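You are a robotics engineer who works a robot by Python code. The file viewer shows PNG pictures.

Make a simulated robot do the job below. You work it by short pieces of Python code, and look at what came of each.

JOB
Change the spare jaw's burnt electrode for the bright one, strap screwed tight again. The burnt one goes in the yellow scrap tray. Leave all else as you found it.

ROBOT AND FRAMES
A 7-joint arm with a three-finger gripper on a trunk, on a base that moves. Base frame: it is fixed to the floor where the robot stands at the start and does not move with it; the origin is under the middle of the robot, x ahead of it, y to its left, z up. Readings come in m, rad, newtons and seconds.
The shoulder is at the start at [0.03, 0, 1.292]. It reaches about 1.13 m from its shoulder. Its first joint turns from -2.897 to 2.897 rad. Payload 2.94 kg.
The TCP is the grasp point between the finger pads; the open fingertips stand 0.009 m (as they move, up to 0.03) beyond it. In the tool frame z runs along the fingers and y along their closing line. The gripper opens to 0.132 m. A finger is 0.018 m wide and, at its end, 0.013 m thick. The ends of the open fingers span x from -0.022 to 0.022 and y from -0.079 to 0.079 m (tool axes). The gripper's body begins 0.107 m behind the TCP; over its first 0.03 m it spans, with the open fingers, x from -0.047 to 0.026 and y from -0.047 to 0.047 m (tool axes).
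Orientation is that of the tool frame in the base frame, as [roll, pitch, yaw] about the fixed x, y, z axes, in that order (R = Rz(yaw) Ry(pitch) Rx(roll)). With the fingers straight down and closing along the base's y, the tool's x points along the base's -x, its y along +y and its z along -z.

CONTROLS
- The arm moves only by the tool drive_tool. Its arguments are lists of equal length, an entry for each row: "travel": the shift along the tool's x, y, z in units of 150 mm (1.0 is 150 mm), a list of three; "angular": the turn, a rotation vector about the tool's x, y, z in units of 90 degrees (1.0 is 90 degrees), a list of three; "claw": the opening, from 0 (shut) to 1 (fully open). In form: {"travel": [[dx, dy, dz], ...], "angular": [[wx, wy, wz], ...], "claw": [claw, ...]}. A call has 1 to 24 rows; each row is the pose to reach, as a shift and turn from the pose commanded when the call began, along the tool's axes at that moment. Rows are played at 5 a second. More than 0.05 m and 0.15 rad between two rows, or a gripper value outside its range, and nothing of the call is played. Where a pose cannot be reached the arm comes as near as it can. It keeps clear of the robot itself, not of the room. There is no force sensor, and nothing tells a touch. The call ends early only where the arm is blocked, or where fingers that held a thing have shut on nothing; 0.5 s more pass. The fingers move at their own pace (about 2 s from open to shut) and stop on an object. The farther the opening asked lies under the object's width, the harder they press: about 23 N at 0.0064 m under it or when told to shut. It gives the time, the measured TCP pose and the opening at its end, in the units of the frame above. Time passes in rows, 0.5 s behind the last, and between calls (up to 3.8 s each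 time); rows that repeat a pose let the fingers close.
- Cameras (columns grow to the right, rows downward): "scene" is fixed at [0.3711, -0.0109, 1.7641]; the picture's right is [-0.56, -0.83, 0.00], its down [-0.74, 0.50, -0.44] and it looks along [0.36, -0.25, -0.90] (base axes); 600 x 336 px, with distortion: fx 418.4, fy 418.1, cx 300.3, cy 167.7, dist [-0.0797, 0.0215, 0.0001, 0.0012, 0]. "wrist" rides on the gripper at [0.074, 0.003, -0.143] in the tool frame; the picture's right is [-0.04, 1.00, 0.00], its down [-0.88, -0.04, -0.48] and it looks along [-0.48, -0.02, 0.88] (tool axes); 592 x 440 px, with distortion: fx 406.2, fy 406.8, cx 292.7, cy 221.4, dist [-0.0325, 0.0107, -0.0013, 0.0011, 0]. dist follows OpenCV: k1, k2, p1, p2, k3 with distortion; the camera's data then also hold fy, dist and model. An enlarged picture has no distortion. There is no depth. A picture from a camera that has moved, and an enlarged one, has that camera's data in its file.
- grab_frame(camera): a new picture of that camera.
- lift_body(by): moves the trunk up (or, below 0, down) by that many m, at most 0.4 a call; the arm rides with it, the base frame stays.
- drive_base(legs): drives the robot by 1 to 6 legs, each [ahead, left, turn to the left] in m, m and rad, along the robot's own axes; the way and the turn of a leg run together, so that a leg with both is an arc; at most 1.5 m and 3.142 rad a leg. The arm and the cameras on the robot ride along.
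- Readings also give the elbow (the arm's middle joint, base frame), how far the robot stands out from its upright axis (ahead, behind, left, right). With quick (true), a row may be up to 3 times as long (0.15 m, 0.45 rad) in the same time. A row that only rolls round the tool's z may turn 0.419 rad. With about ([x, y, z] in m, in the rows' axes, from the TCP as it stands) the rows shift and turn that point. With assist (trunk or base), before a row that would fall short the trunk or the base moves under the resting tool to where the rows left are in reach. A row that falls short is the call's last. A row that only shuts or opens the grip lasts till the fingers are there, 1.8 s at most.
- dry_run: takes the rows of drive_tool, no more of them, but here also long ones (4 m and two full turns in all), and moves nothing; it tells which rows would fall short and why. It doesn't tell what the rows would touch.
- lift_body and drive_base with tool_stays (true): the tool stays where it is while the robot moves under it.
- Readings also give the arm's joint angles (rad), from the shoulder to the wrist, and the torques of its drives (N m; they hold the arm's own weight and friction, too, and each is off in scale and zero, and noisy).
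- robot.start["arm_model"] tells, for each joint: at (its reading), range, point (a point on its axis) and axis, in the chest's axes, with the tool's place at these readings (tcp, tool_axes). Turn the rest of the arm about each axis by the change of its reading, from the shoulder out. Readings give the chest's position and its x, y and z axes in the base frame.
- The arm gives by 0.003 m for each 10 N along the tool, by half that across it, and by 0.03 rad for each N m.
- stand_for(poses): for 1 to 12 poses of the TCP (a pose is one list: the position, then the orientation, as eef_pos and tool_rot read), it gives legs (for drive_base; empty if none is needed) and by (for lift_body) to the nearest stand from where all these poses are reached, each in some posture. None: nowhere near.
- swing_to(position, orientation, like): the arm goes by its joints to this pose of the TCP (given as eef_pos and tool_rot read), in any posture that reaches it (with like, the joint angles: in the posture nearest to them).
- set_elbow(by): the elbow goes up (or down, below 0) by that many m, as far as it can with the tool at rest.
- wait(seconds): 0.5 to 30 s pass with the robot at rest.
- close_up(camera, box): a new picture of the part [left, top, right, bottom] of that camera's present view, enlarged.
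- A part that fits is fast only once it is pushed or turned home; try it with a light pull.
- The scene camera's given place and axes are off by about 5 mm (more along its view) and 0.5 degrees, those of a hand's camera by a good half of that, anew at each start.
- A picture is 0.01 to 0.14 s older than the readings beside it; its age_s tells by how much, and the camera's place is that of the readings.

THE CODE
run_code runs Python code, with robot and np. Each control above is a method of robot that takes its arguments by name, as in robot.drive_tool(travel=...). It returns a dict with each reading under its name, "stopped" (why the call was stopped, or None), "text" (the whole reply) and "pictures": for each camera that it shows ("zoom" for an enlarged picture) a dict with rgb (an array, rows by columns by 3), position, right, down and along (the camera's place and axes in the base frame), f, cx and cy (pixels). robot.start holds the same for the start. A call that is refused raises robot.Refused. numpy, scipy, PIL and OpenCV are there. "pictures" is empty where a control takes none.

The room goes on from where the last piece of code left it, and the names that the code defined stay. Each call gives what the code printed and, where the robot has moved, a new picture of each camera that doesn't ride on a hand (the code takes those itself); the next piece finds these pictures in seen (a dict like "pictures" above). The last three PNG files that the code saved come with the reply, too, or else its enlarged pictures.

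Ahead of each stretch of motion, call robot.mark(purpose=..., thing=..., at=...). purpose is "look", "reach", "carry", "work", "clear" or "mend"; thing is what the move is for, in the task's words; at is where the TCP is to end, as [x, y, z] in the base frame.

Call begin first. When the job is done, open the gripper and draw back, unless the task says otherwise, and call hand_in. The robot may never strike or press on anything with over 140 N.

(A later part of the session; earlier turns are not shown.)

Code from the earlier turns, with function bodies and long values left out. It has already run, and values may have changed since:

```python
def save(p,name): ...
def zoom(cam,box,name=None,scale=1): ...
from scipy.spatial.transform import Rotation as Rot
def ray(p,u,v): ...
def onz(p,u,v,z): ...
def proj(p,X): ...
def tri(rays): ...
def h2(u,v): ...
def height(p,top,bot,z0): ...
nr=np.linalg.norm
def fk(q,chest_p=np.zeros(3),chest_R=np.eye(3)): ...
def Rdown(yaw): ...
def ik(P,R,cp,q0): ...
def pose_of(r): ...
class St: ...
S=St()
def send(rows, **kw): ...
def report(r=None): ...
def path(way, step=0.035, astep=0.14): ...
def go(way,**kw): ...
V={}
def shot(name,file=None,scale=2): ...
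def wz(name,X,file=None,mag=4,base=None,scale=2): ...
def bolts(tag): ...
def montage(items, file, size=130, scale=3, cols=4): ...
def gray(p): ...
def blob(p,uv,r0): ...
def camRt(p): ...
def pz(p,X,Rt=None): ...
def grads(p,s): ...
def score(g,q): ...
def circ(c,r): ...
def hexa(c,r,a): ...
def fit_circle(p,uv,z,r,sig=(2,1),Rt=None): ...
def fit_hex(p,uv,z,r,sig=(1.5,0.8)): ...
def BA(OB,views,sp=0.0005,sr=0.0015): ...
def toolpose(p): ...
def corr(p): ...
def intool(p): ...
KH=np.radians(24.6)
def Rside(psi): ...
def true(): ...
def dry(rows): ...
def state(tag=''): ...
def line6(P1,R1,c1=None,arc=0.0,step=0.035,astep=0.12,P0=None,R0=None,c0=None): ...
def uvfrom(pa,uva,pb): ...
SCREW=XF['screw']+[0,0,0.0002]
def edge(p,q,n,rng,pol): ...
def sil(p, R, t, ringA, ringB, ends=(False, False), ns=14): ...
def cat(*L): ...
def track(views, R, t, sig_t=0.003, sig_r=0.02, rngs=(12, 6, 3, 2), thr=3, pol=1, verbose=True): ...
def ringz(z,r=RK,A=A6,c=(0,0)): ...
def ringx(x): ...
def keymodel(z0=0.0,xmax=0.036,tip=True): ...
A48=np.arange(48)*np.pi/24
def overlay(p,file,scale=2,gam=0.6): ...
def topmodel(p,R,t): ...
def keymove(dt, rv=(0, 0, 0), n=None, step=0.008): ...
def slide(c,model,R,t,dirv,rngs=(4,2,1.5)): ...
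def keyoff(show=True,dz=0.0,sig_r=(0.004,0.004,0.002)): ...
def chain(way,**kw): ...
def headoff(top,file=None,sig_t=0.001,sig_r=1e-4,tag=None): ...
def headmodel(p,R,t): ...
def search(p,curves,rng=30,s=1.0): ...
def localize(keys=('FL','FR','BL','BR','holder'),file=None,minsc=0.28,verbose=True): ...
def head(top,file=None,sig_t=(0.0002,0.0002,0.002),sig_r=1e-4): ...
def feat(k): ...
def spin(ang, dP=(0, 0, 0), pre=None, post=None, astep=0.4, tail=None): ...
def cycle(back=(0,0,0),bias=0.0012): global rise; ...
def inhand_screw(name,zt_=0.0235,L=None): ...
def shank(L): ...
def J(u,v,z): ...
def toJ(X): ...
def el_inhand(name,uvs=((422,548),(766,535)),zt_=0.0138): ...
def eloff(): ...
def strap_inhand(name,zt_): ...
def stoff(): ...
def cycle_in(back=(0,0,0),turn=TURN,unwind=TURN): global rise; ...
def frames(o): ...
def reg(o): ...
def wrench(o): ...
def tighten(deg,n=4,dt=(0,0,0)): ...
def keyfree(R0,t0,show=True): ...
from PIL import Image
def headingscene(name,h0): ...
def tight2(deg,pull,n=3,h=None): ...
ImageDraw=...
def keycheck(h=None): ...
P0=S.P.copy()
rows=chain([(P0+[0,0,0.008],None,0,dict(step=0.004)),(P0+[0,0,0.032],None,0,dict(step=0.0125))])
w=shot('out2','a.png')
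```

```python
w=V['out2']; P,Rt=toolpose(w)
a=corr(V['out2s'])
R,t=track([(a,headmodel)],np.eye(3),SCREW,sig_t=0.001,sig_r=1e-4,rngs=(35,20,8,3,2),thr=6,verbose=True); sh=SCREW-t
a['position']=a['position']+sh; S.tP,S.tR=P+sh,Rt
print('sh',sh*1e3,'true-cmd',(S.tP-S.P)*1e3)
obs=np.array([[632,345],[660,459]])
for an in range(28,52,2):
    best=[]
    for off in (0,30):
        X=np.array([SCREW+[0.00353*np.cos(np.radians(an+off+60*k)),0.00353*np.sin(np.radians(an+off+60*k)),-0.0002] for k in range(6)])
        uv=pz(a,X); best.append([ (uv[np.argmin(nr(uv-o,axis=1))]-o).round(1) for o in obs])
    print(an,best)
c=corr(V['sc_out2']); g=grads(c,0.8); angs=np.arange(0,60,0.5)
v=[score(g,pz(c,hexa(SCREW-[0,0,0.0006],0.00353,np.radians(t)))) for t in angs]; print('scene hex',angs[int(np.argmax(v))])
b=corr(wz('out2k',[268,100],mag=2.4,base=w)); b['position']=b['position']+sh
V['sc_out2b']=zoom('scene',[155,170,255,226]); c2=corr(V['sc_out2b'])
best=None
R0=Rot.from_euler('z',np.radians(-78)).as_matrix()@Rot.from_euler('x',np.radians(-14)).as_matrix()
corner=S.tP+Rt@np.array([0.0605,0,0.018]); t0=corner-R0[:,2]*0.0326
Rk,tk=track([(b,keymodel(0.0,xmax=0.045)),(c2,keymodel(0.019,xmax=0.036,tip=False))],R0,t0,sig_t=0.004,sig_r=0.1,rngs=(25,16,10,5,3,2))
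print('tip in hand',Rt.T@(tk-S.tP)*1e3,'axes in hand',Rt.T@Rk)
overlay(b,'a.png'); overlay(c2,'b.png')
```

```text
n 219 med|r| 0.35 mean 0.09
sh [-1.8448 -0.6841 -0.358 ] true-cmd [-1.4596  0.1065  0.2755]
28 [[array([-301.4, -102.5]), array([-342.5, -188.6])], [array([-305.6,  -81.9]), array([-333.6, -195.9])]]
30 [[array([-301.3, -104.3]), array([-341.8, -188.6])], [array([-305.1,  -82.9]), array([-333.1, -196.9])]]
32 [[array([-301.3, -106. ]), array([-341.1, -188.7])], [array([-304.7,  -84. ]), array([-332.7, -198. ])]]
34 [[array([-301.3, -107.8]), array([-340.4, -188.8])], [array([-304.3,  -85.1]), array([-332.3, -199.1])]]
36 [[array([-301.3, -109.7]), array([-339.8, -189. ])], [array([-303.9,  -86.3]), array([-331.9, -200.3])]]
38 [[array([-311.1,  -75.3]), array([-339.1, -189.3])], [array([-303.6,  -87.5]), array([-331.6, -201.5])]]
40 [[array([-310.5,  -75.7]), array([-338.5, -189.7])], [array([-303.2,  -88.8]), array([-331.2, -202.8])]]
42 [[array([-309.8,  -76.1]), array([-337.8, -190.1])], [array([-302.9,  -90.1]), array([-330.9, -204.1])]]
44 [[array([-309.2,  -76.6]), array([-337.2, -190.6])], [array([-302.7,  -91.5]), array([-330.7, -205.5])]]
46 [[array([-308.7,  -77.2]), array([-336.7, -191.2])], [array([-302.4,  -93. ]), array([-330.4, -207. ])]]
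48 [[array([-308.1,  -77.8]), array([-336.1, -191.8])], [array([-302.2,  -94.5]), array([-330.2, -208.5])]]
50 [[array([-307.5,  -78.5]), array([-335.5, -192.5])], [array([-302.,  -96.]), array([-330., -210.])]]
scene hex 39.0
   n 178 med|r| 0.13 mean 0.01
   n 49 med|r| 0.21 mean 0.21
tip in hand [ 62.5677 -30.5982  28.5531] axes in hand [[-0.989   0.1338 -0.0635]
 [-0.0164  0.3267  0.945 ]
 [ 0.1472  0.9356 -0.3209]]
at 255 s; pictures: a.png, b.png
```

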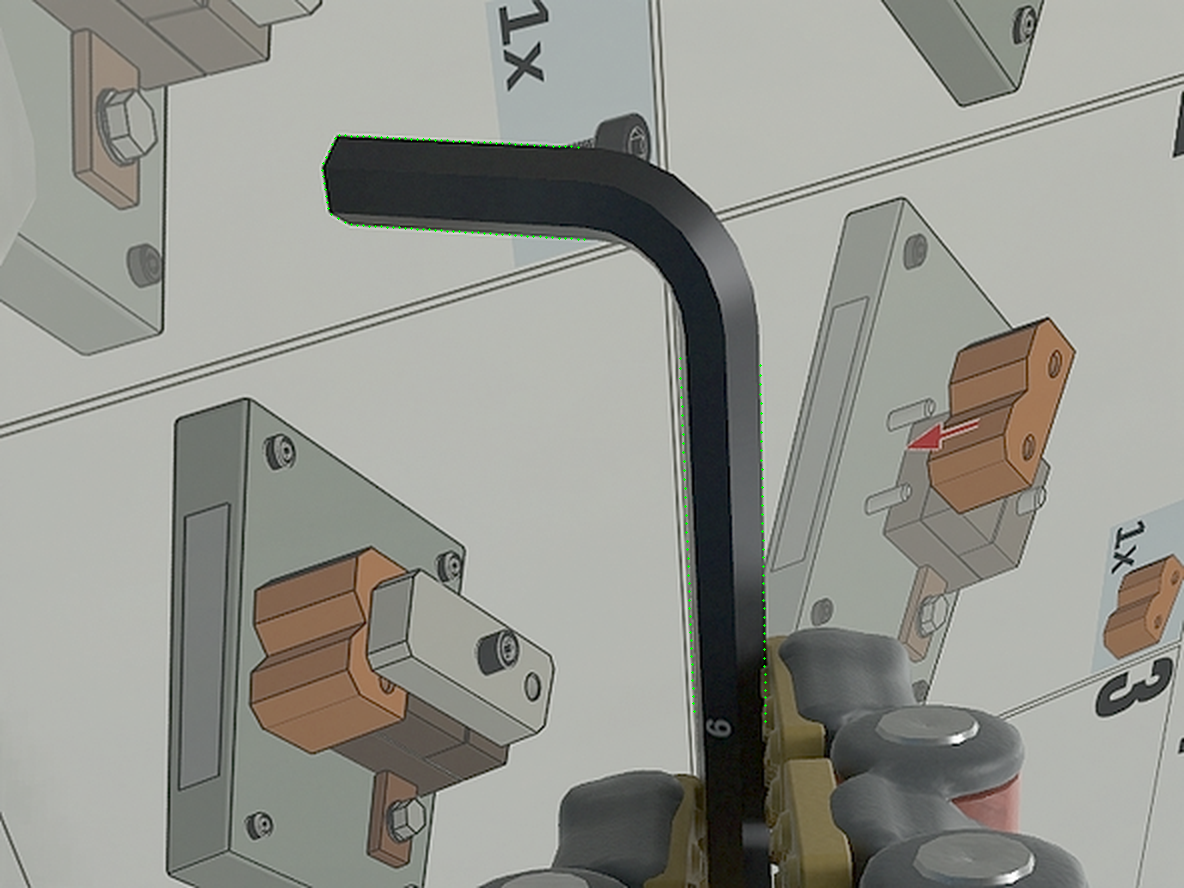

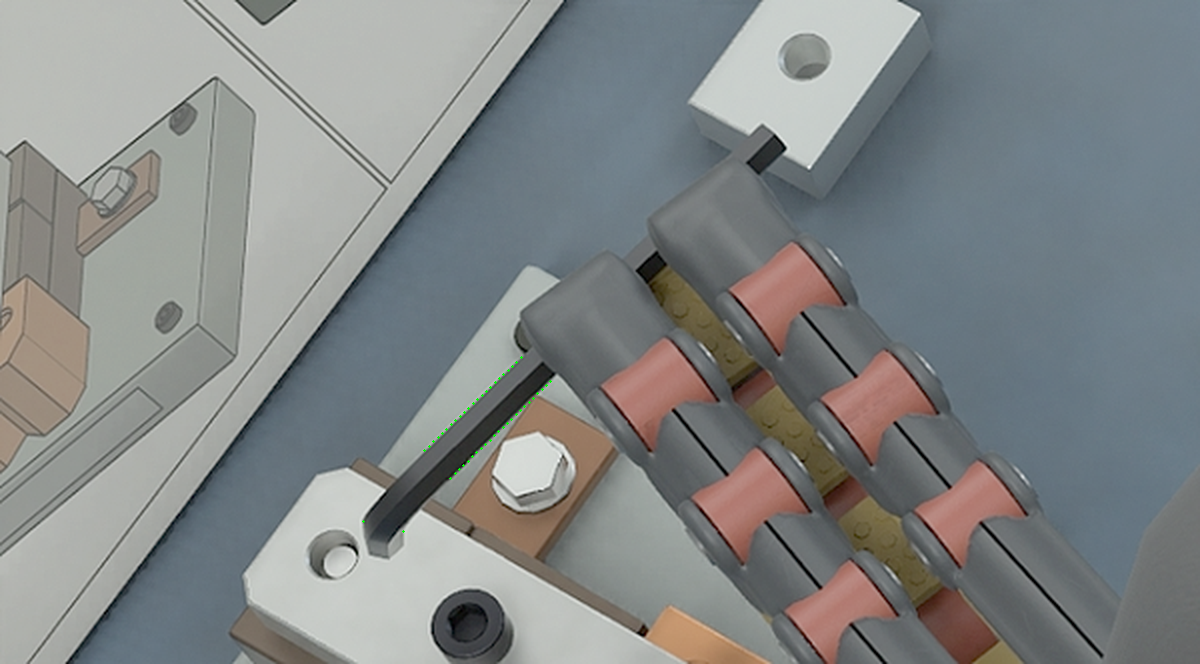

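```python
obs=np.array([[632,345],[660,459]])/2
for an in range(32,48,2):
    X=np.array([SCREW+[0.00353*np.cos(np.radians(an+60*k)),0.00353*np.sin(np.radians(an+60*k)),-0.0002] for k in range(6)])
    uv=pz(a,X); print(an,[ (uv[np.argmin(nr(uv-o,axis=1))]-o).round(1) for o in obs])
RK=Rdown(np.pi+KH); print(RK)
RKp=RK@Rot.from_euler('y',np.radians(-3)).as_matrix()
cornerT=np.array([0.0605,0,0.017]); tipT=np.array([0.0626,-0.030,0.029]); endT=np.array([-0.0265,-0.001,0.030])
PK=np.array([0.4551,0.2452,0])-RKp@cornerT; PK[2]=0.8835
print(PK,[(PK+RKp@x).round(4) for x in (cornerT,tipT,endT,np.array([0.022,0,0.0285]))])
rows=chain([(PK+[0.011,-0.013,0.06],RKp,0,dict(arc=0.02)),(PK+[0,0,0.012],RKp,0,dict(step=0.026)),(PK,None,0,dict(step=0.006))])
print(len(rows)); dry(rows[:24])
body=np.array([[x,y,z] for x in (-0.047,0.047) for y in (-0.047,0.047) for z in (-0.107,-0.2)]+[[0.1,y,-0.143] for y in (-0.02,0.02)])
for P,R,c in rows:
    print(P.round(3),'z',R[:,2].round(2),'tip',(P+R@tipT).round(3),'body low %.3f'%(P+body@R.T)[:,2].min())
```

```text
32 [array([4.6, 8.4]), array([0.7, 9.5])]
34 [array([4. , 6.7]), array([0.7, 7.7])]
36 [array([3.3, 5. ]), array([0.7, 5.8])]
38 [array([2.6, 3.3]), array([0.7, 4. ])]
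40 [array([1.9, 1.7]), array([0.6, 2.1])]
42 [array([1.2, 0.1]), array([0.5, 0.2])]
44 [array([ 0.5, -1.4]), array([ 0.4, -1.7])]
46 [array([-0.2, -2.9]), array([ 0.3, -3.7])]
[[-0.9092 -0.4163 -0.    ]
 [-0.4163  0.9092  0.    ]
 [ 0.      0.     -1.    ]]
[0.5092 0.27   0.8835] [array([0.4551, 0.2452, 0.8634]), array([0.4663, 0.2173, 0.8513]), array([0.5351, 0.2807, 0.8549]), array([0.4906, 0.2615, 0.8539])]
23
would fall short: row 19 (row 19: the arm can't take that pose from this posture; short by 0.014 m and 0.087 rad; another posture of the arm reaches the last pose; with assist the robot looks for a place from which the rows are in reach)
[ 0.713 -0.029  0.986] z [ 0.98  0.18 -0.06] tip [0.729 0.034 0.949] body low 0.941
[ 0.702 -0.013  0.987] z [ 0.96  0.24 -0.12] tip [0.712 0.048 0.944] body low 0.946
[0.692 0.002 0.988] z [ 0.94  0.3  -0.18] tip [0.695 0.061 0.94 ] body low 0.952
[0.681 0.018 0.988] z [ 0.9   0.35 -0.25] tip [0.678 0.072 0.936] body low 0.959
[0.67  0.034 0.989] z [ 0.86  0.39 -0.32] tip [0.661 0.083 0.932] body low 0.966
[0.66  0.05  0.988] z [ 0.82  0.43 -0.39] tip [0.644 0.094 0.929] body low 0.973
[0.649 0.066 0.988] z [ 0.77  0.45 -0.46] tip [0.628 0.103 0.926] body low 0.981
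[0.638 0.082 0.987] z [ 0.71  0.46 -0.53] tip [0.612 0.112 0.923] body low 0.989
[0.627 0.098 0.985] z [ 0.65  0.47 -0.6 ] tip [0.596 0.121 0.921] body low 0.997
[0.617 0.114 0.983] z [ 0.59  0.46 -0.66] tip [0.581 0.129 0.918] body low 1.005
[0.606 0.13  0.98 ] z [ 0.52  0.45 -0.72] tip [0.567 0.137 0.916] body low 1.012
[0.595 0.146 0.977] z [ 0.46  0.42 -0.78] tip [0.553 0.145 0.915] body low 1.019
[0.585 0.162 0.973] z [ 0.39  0.39 -0.83] tip [0.54  0.153 0.913] body low 1.026
[0.574 0.177 0.969] z [ 0.33  0.34 -0.88] tip [0.528 0.16  0.912] body low 1.031
[0.563 0.193 0.964] z [ 0.27  0.29 -0.92] tip [0.516 0.168 0.911] body low 1.036
[0.552 0.209 0.96 ] z [ 0.21  0.23 -0.95] tip [0.505 0.177 0.911] body low 1.041
[0.542 0.225 0.954] z [ 0.15  0.17 -0.97] tip [0.495 0.185 0.911] body low 1.044
[0.531 0.241 0.949] z [ 0.1   0.1  -0.99] tip [0.486 0.195 0.911] body low 1.046
[0.52  0.257 0.944] z [ 0.05  0.02 -1.  ] tip [0.477 0.204 0.911] body low 1.048
[0.515 0.263 0.92 ] z [ 0.05  0.02 -1.  ] tip [0.472 0.211 0.887] body low 1.024
[0.509 0.27  0.896] z [ 0.05  0.02 -1.  ] tip [0.466 0.217 0.863] body low 1.000
[0.509 0.27  0.89 ] z [ 0.05  0.02 -1.  ] tip [0.466 0.217 0.857] body low 0.994
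[0.509 0.27  0.884] z [ 0.05  0.02 -1.  ] tip [0.466 0.217 0.851] body low 0.988
at 255 s; pictures: scene
```

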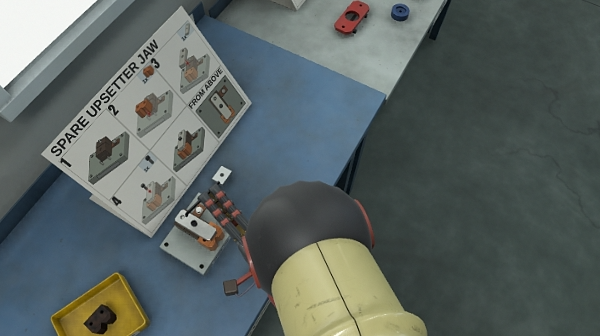

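```python
h0=np.arctan2(-S.R[1,0],-S.R[0,0]); dH=KH-h0
Rmid=Rot.from_rotvec([0,0,dH]).as_matrix()@S.R; rvp=Rot.from_matrix(Rmid.T@RKp).as_rotvec(); print(np.degrees(dH),rvp)
PU=PK+[0.011,-0.013,0.06]
def keypath(k,n):
    ss=np.linspace(0,1,201); f=lambda s:(Rot.from_rotvec([0,0,dH*(s+k*s*(1-s))]).as_matrix()@S.R@Rot.from_rotvec(rvp*(s-k*s*(1-s))).as_matrix())
    Rs=[f(s) for s in ss]; L=np.r_[0,np.cumsum([Rot.from_matrix(Rs[i+1]@Rs[i].T).magnitude() for i in range(200)])]
    out=[]
    for u in np.linspace(0,1,n+1)[1:]:
        s=np.interp(u*L[-1],L,ss); out.append((S.P+(PU-S.P)*u+[0,0,0.022*np.sin(np.pi*u)],f(s),0))
    print('k',k,'turn/row',L[-1]/n)
    return out+[(PK+[0.005,-0.006,0.035],RKp,0),(PK+[0,0,0.014],RKp,0),(PK+[0,0,0.005],RKp,0),(PK,RKp,0)]
for k in (0.3,0.5,0.7,0.9):
    rows=keypath(k,20); dry(rows)
for P,R,c in keypath(0.7,20):
    print(P.round(3),'z',R[:,2].round(2),'tip',(P+R@tipT).round(3),'body low %.3f'%(P+body@R.T)[:,2].min(),'wrist',(P-R[:,2]*0.268).round(3))
```

```text
108.43695499408834 [ 1.5658 -0.0341 -0.034 ]
k 0.3 turn/row 0.12281600119696848
every row is in reach
k 0.5 turn/row 0.12598427446141353
every row is in reach
k 0.7 turn/row 0.1305229526610071
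every row is in reach
k 0.9 turn/row 0.13623480750274233
every row is in reach
k 0.7 turn/row 0.1305229526610071
[ 0.714 -0.03   0.986] z [ 0.97  0.23 -0.03] tip [0.726 0.037 0.955] body low 0.941 wrist [ 0.453 -0.093  0.993]
[ 0.703 -0.015  0.987] z [ 0.93  0.36 -0.05] tip [0.707 0.053 0.955] body low 0.945 wrist [ 0.453 -0.11   1.001]
[0.693 0.    0.988] z [ 0.88  0.47 -0.08] tip [0.687 0.067 0.955] body low 0.950 wrist [ 0.458 -0.126  1.01 ]
[0.683 0.015 0.989] z [ 0.81  0.57 -0.12] tip [0.668 0.08  0.955] body low 0.955 wrist [ 0.466 -0.139  1.021]
[0.673 0.03  0.99 ] z [ 0.73  0.67 -0.16] tip [0.648 0.092 0.955] body low 0.960 wrist [ 0.478 -0.148  1.032]
[0.663 0.045 0.99 ] z [ 0.64  0.74 -0.21] tip [0.63  0.103 0.954] body low 0.965 wrist [ 0.492 -0.154  1.045]
[0.653 0.06  0.99 ] z [ 0.54  0.8  -0.26] tip [0.612 0.112 0.952] body low 0.971 wrist [ 0.508 -0.155  1.059]
[0.642 0.076 0.989] z [ 0.44  0.84 -0.32] tip [0.595 0.12  0.95 ] body low 0.978 wrist [ 0.526 -0.15   1.074]
[0.632 0.091 0.988] z [ 0.33  0.86 -0.38] tip [0.58  0.127 0.948] body low 0.984 wrist [ 0.543 -0.141  1.09 ]
[0.622 0.106 0.986] z [ 0.23  0.86 -0.45] tip [0.565 0.133 0.945] body low 0.991 wrist [ 0.56  -0.125  1.107]
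[0.612 0.121 0.984] z [ 0.14  0.84 -0.52] tip [0.552 0.139 0.942] body low 0.999 wrist [ 0.575 -0.104  1.124]
[0.602 0.136 0.981] z [ 0.06  0.8  -0.6 ] tip [0.541 0.145 0.938] body low 1.006 wrist [ 0.586 -0.078  1.141]
[0.591 0.151 0.977] z [-0.01  0.74 -0.68] tip [0.53  0.15  0.934] body low 1.014 wrist [ 0.593 -0.047  1.158]
[0.581 0.166 0.974] z [-0.05  0.66 -0.75] tip [0.521 0.156 0.93 ] body low 1.021 wrist [ 0.595 -0.011  1.174]
[0.571 0.181 0.969] z [-0.08  0.57 -0.82] tip [0.513 0.162 0.926] body low 1.028 wrist [0.592 0.028 1.188]
[0.561 0.197 0.965] z [-0.08  0.47 -0.88] tip [0.505 0.169 0.922] body low 1.034 wrist [0.584 0.07  1.2  ]
[0.551 0.212 0.96 ] z [-0.07  0.36 -0.93] tip [0.498 0.177 0.919] body low 1.040 wrist [0.57  0.114 1.209]
[0.541 0.227 0.954] z [-0.05  0.25 -0.97] tip [0.491 0.185 0.916] body low 1.044 wrist [0.553 0.16  1.214]
[0.53  0.242 0.949] z [-0.    0.14 -0.99] tip [0.484 0.194 0.913] body low 1.047 wrist [0.531 0.205 1.214]
[0.52  0.257 0.944] z [ 0.05  0.02 -1.  ] tip [0.477 0.204 0.911] body low 1.048 wrist [0.507 0.251 1.211]
[0.514 0.264 0.918] z [ 0.05  0.02 -1.  ] tip [0.471 0.211 0.886] body low 1.023 wrist [0.501 0.258 1.186]
[0.509 0.27  0.898] z [ 0.05  0.02 -1.  ] tip [0.466 0.217 0.865] body low 1.002 wrist [0.496 0.264 1.165]
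[0.509 0.27  0.888] z [ 0.05  0.02 -1.  ] tip [0.466 0.217 0.856] body low 0.993 wrist [0.496 0.264 1.156]
[0.509 0.27  0.884] z [ 0.05  0.02 -1.  ] tip [0.466 0.217 0.851] body low 0.988 wrist [0.496 0.264 1.151]
at 255 s; pictures: scene
```

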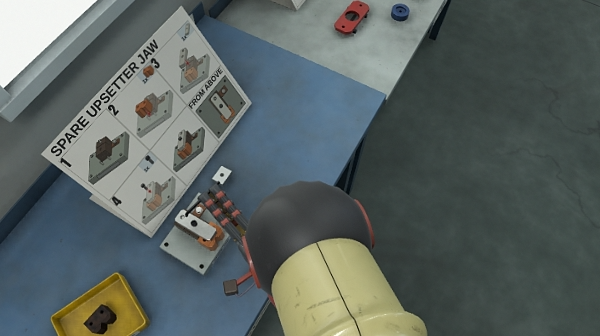

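```python
names=[n for n in ['key4s','key5s','key6s','key7s','key8s','key9s','key112s','key114s','key116s','key118s','key119s','out2s'] if n in V]
M=Image.new('RGB',(1200,900))
for i,n in enumerate(names):
    im=Image.fromarray((255*(V[n]['rgb']/255.)**0.55).astype(np.uint8)).crop((70,70,370,370)); ImageDraw.Draw(im).text((5,5),n,fill=(255,255,0)); M.paste(im,(300*(i%4),300*(i//4)))
M.save('a.png')
```

```text
at 255 s; pictures: a.png
```

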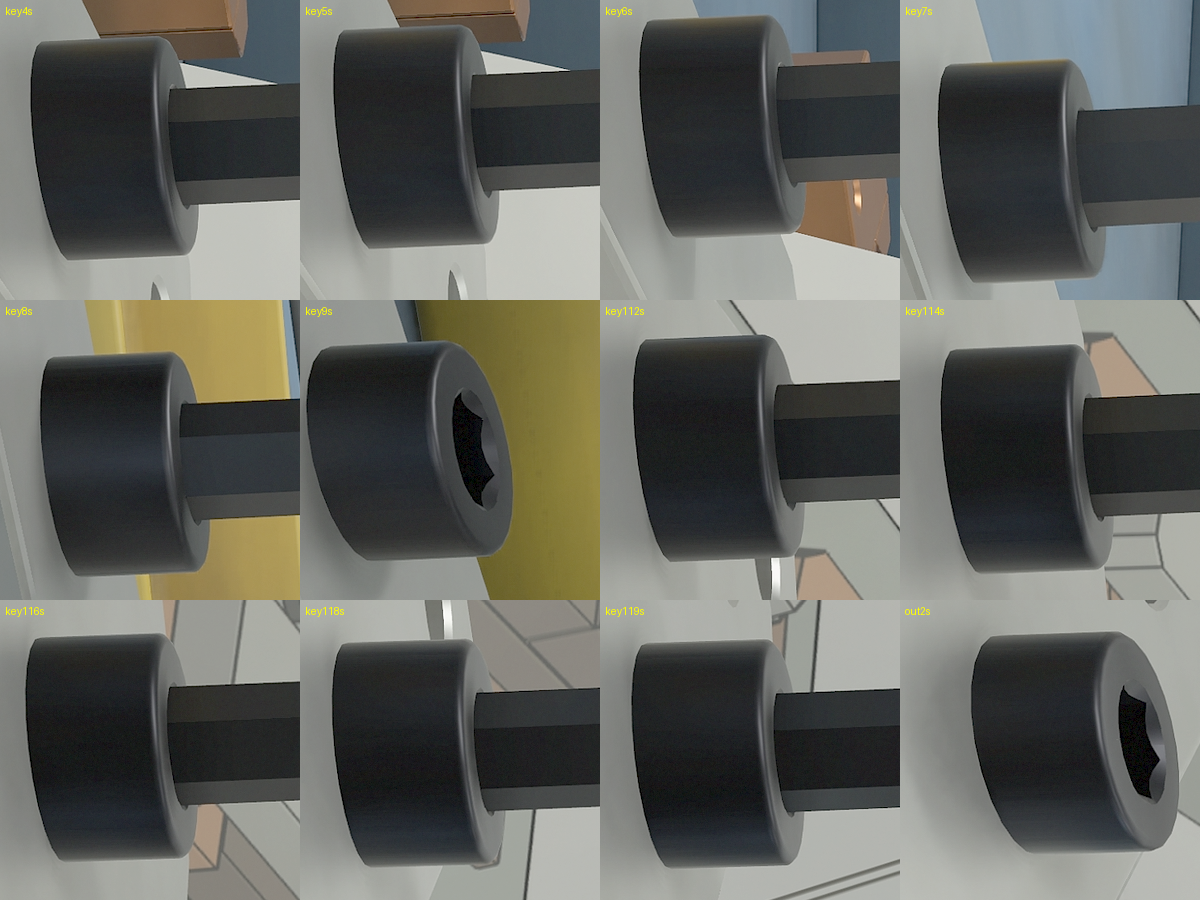

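```python
def topm(p,R,t): return sil(p,R,t,ringz(-0.008,0.0065,A48),np.vstack([ringz(-0.0005,0.0065,A48),ringz(-0.00005,0.0062,A48)]),(False,True))
def botm(p,R,t): return sil(p,R,t,ringz(-0.008,0.0065,A48),ringz(-0.0007,0.0065,A48),(True,False))
for n in ['key1s','key2s','key3s','key4s','key5s','key6s','key7s','key8s','key9s']+['key%ds'%k for k in range(100,122)]+['out2s']:
    if n not in V: continue
    a=corr(V[n])
    try:
        R,t=track([(a,headmodel)],np.eye(3),SCREW,sig_t=0.001,sig_r=1e-4,rngs=(35,20,8,3,2),thr=6,verbose=False)
        R1,t1=track([(a,topm)],np.eye(3),t,sig_t=0.001,sig_r=1e-4,rngs=(4,3,2),thr=6,verbose=False)
        R2,t2=track([(a,botm)],np.eye(3),t,sig_t=0.001,sig_r=1e-4,rngs=(4,3,2),thr=6,verbose=False)
        d=t-a['position']; d/=nr(d); e=t1-t2; e-=d*(e[:2]@d[:2])/(d[:2]@d[:2])
        print(n,'visible height - 8mm: %.3f'%(e[2]*1e3))
    except Exception as ex: print(n,ex)
```

```text
key1s visible height - 8mm: -0.160
key2s visible height - 8mm: -0.134
key3s visible height - 8mm: -0.134
key4s visible height - 8mm: -0.115
key5s visible height - 8mm: -0.124
key6s visible height - 8mm: -0.086
key7s visible height - 8mm: -0.056
key8s visible height - 8mm: -0.036
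key9s visible height - 8mm: -0.099
key100s visible height - 8mm: -0.159
key101s visible height - 8mm: -0.140
key102s visible height - 8mm: -0.148
key103s visible height - 8mm: -0.125
key104s visible height - 8mm: -0.140
key105s visible height - 8mm: -0.109
key106s visible height - 8mm: -0.106
key107s visible height - 8mm: -0.117
key108s visible height - 8mm: -0.138
key109s visible height - 8mm: -0.130
key110s visible height - 8mm: -0.131
key111s visible height - 8mm: -0.110
key112s visible height - 8mm: -0.109
key113s visible height - 8mm: -0.118
key114s visible height - 8mm: -0.136
key115s visible height - 8mm: -0.136
key116s visible height - 8mm: -0.140
key117s visible height - 8mm: -0.154
key118s visible height - 8mm: -0.012
key119s visible height - 8mm: -0.141
key120s visible height - 8mm: -0.102
key121s visible height - 8mm: -0.151
out2s visible height - 8mm: -0.139
at 255 s; pictures: none, as the robot has not moved
```

```python
robot.mark(purpose='carry',thing='hex key',at=PK.tolist())
rows=keypath(0.7,20)
send(rows); report()
w=shot('back1','a.png'); wz('back1k',[280,150],'b.png',mag=2,base=w)
```

```text
k 0.7 turn/row 0.1305229526610071
t 260.8 pos [0.507  0.2724 0.8846] dP mm [-2.2244  2.4199  1.1   ] dR [-0.0042  0.0029 -0.0019] w 0.0068 
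  q [-0.714, 0.457, 0.63, 1.944, -0.26, 0.061, 0.545] tq [0.66, -19.46, -10.88, -3.35, 0.11, -0.24, -0.33] chest [0.1604, 0.0035, 1.2922]
at 261 s; pictures: scene, a.png, b.png
```

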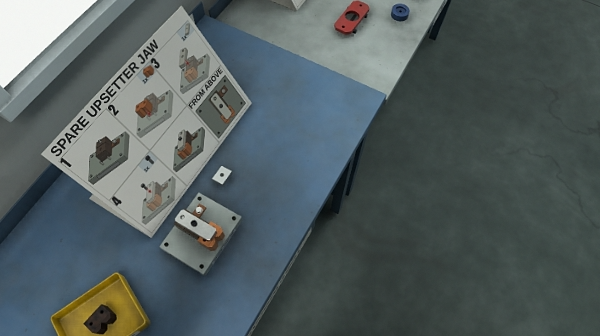

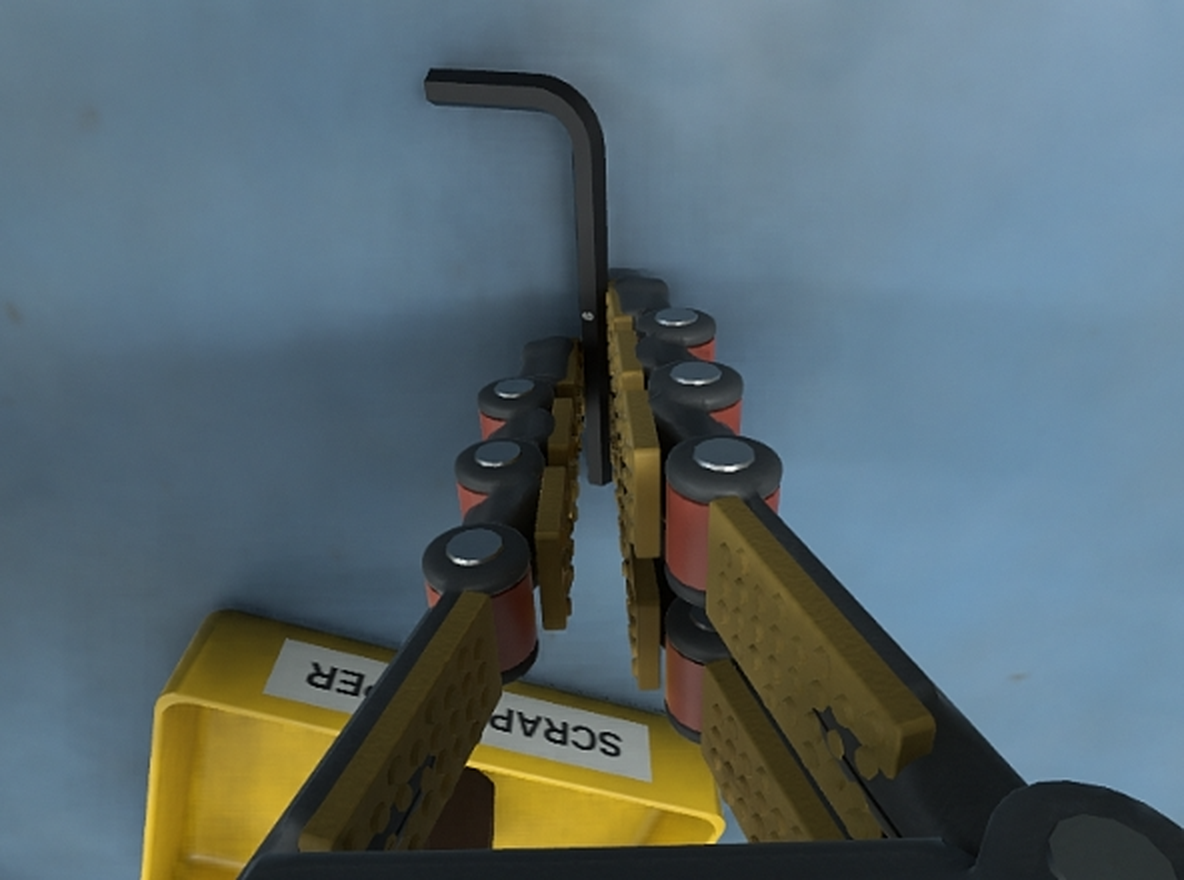

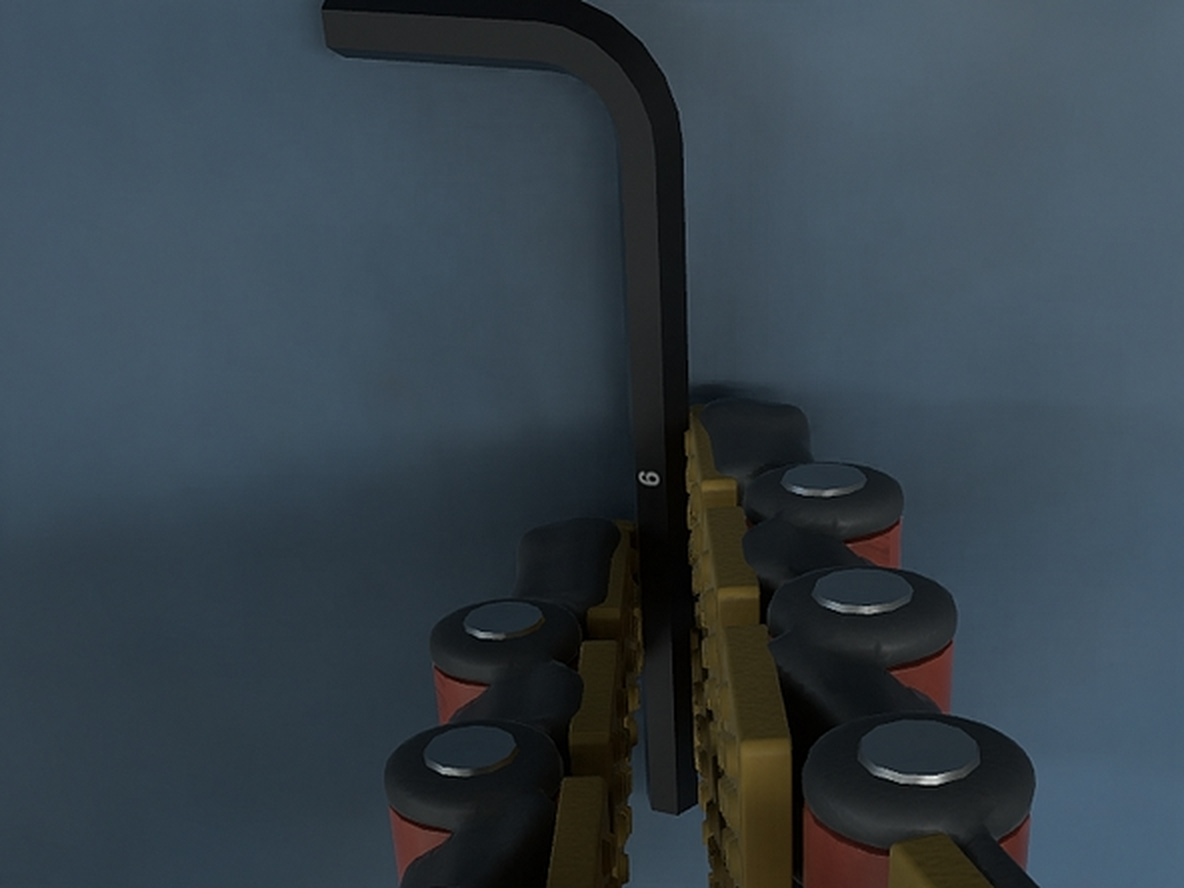

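```python
PD=PK-[0,0,0.0027]
robot.mark(purpose='carry',thing='hex key',at=PD.tolist())
send([(PD,RKp,0)])
PE=PD+[-0.01,0,0.10]
robot.mark(purpose='clear',thing='hex key',at=PE.tolist())
rows=[(PD,RKp,0.10),(PD+[0,0,0.004],RKp,0.16),(PD+[0,0,0.014],RKp,0.26)]
for s in np.linspace(0,1,8)[1:]:
    rows.append((PD+[-0.01*s,0,0.014+0.086*s],RKp,0.26+0.74*s))
dry(rows); send(rows); report()
w=shot('end1','a.png')
print(pz(corr(w),np.array([[0.4551,0.2452,0.8516],[0.4686,0.216,0.8516],[0.4551+0.088*np.cos(KH),0.2452+0.088*np.sin(KH),0.8516]]))*2)
zoom('scene',[150,195,250,251],'b.png',scale=2); zoom('scene',[40,262,172,336],'c.png',scale=2)
```

```text
every row is in reach
t 264.4 pos [0.4975 0.2705 0.9812] dP mm [-1.7244  0.5199  0.4   ] dR [-0.0015  0.0019 -0.0018] w 0.132 
  q [-0.724, 0.295, 0.463, 2.128, -0.073, 0.204, 0.368] tq [0.66, -17.45, -11.42, -5.22, 0.18, -0.32, -0.32] chest [0.1599, 0.0035, 1.2924]
[[576.7262  85.0535]
 [471.773   90.7723]
 [589.4946 348.9529]]
at 264 s; pictures: scene, a.png, b.png, c.png
```

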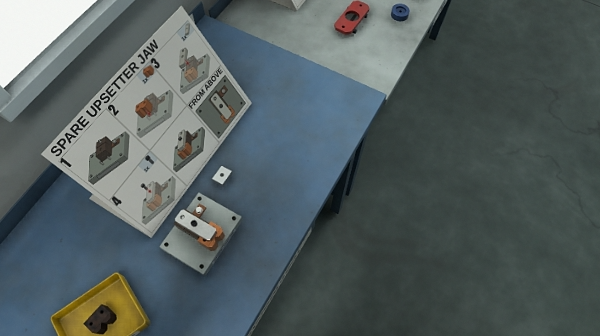

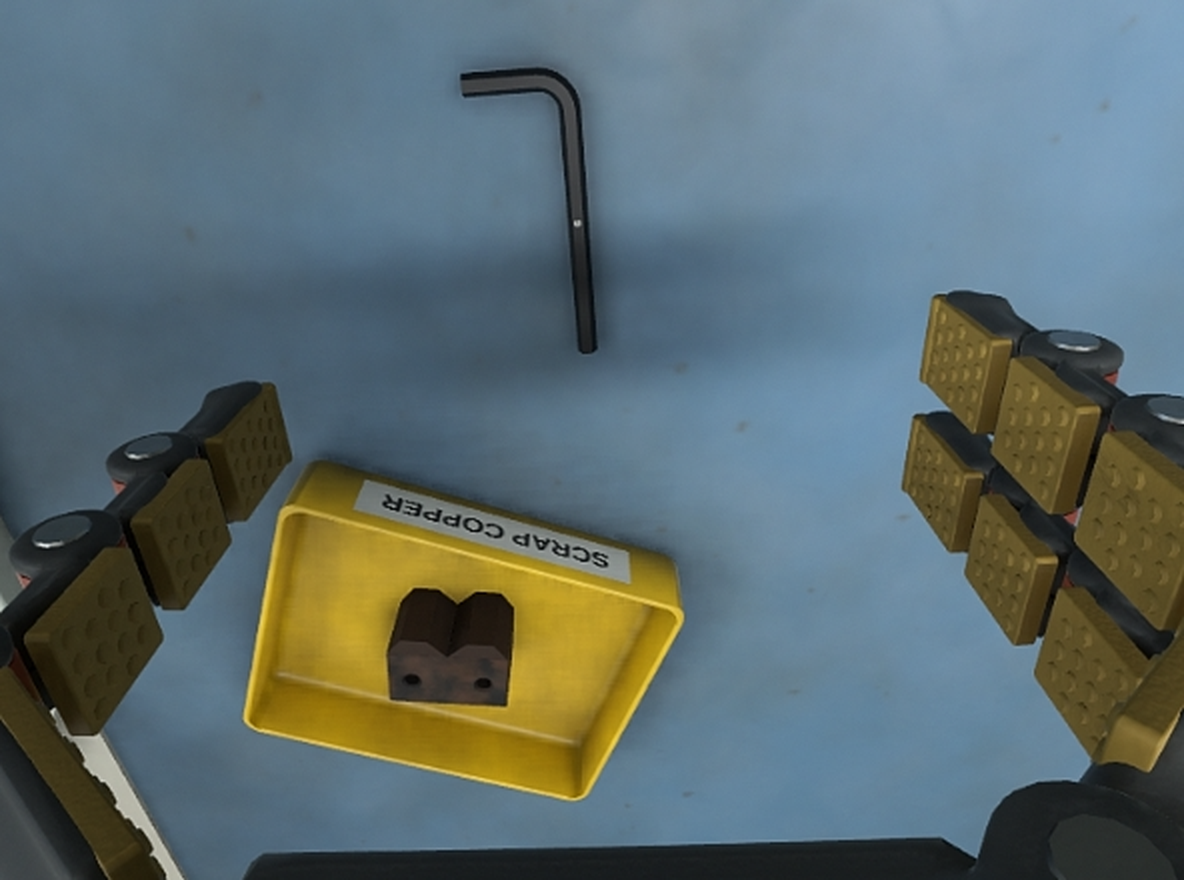

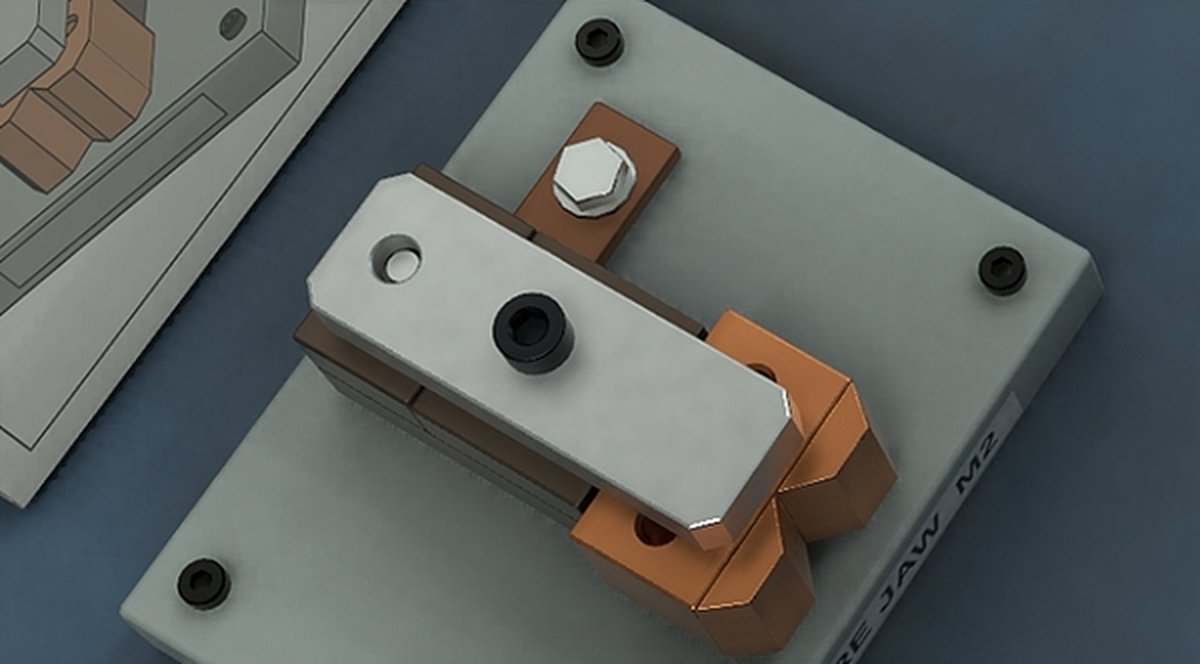

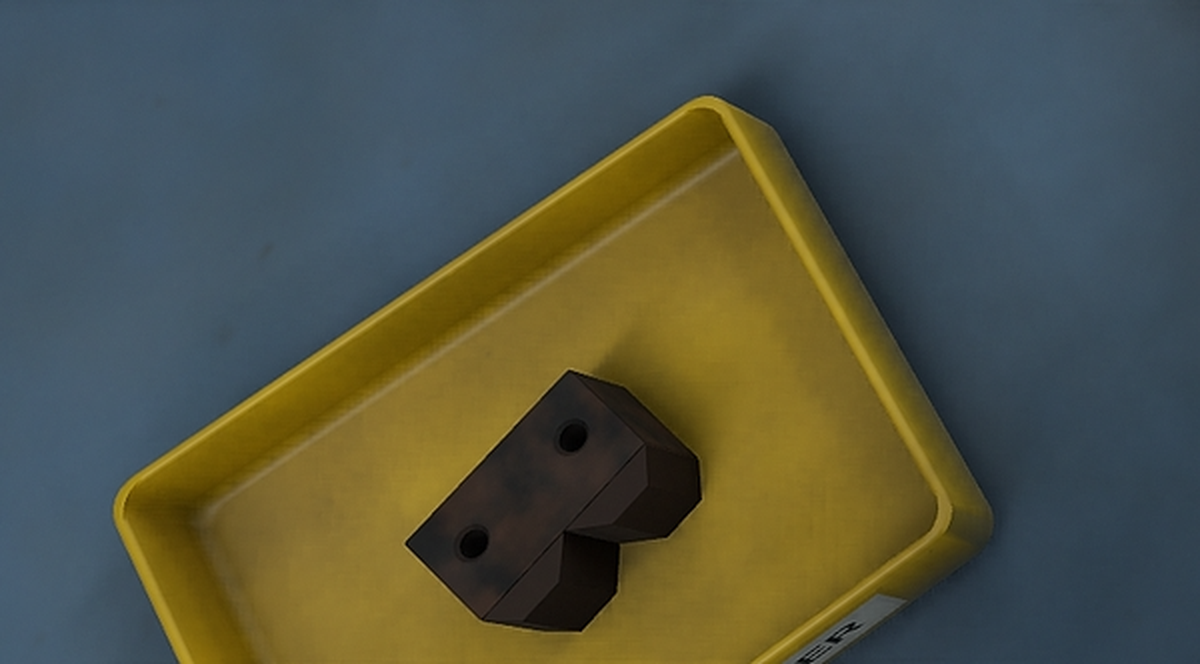

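```python
A=robot.start['pictures']['scene']['rgb']; B=robot.grab_frame(camera='scene')['pictures']['scene']['rgb']
D=np.clip(np.abs(A.astype(float)-B*np.median(A/(B+1e-3)))*3,0,255).astype(np.uint8)
Image.fromarray(np.vstack([A,B,D])).resize((900,1512),Image.LANCZOS).save('a.png')
c=corr(zoom('scene',[145,190,245,246])); g=grads(c,0.8); angs=np.arange(0,60,0.5)
v=[score(g,pz(c,hexa(SCREW-[0,0,0.0006],0.00353,np.radians(t)))) for t in angs]; print('scene hex',angs[int(np.argmax(v))])
```

```text
scene hex 39.0
at 264 s; pictures: a.png
```

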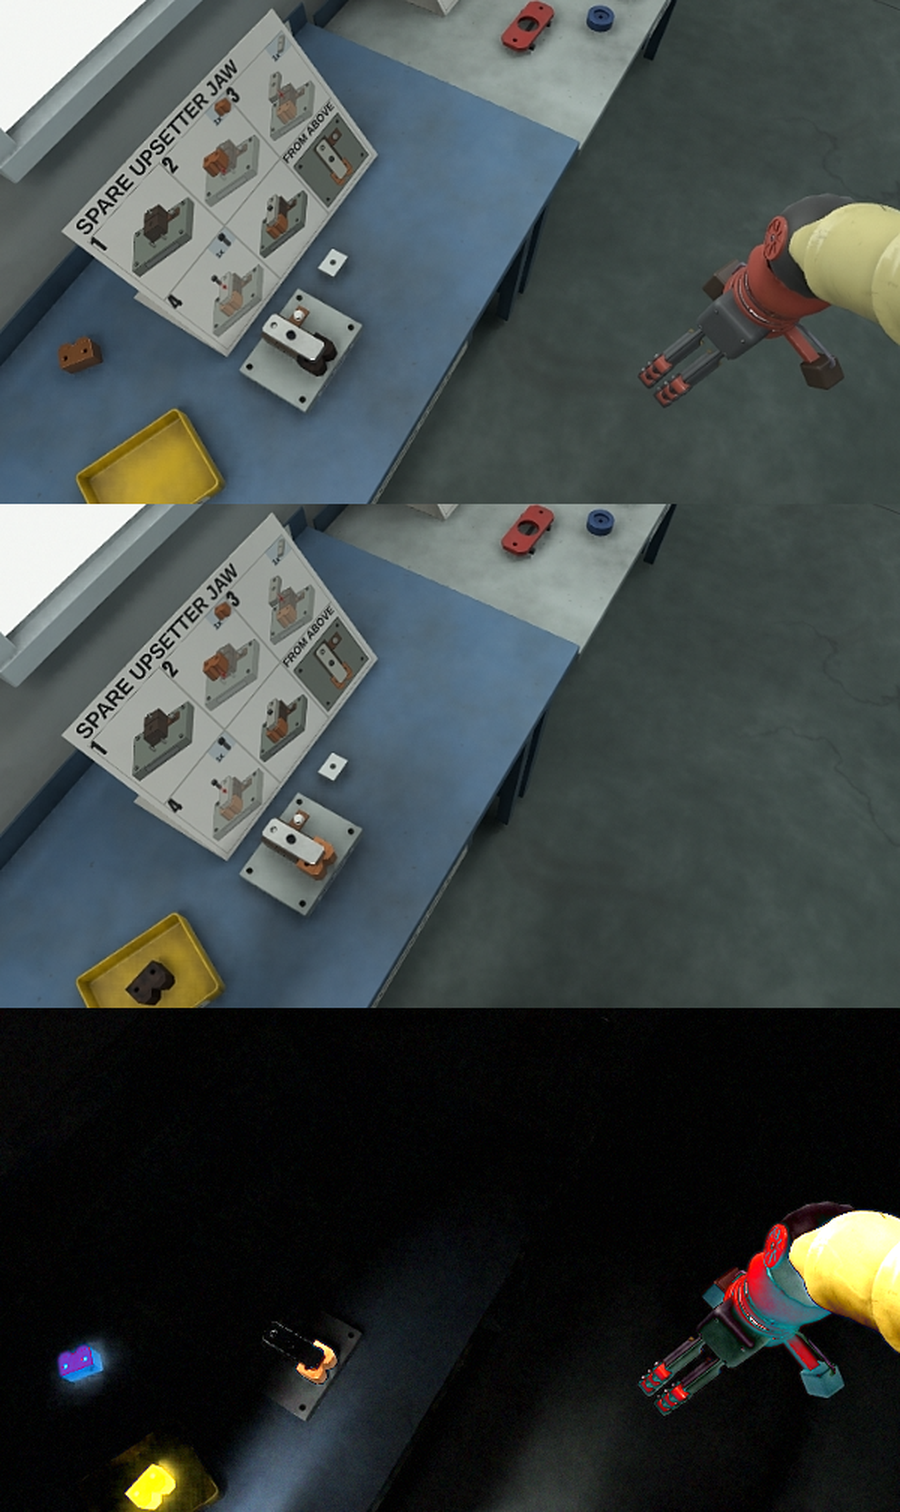

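Request:
hand_in()

```text
Handed in.
```

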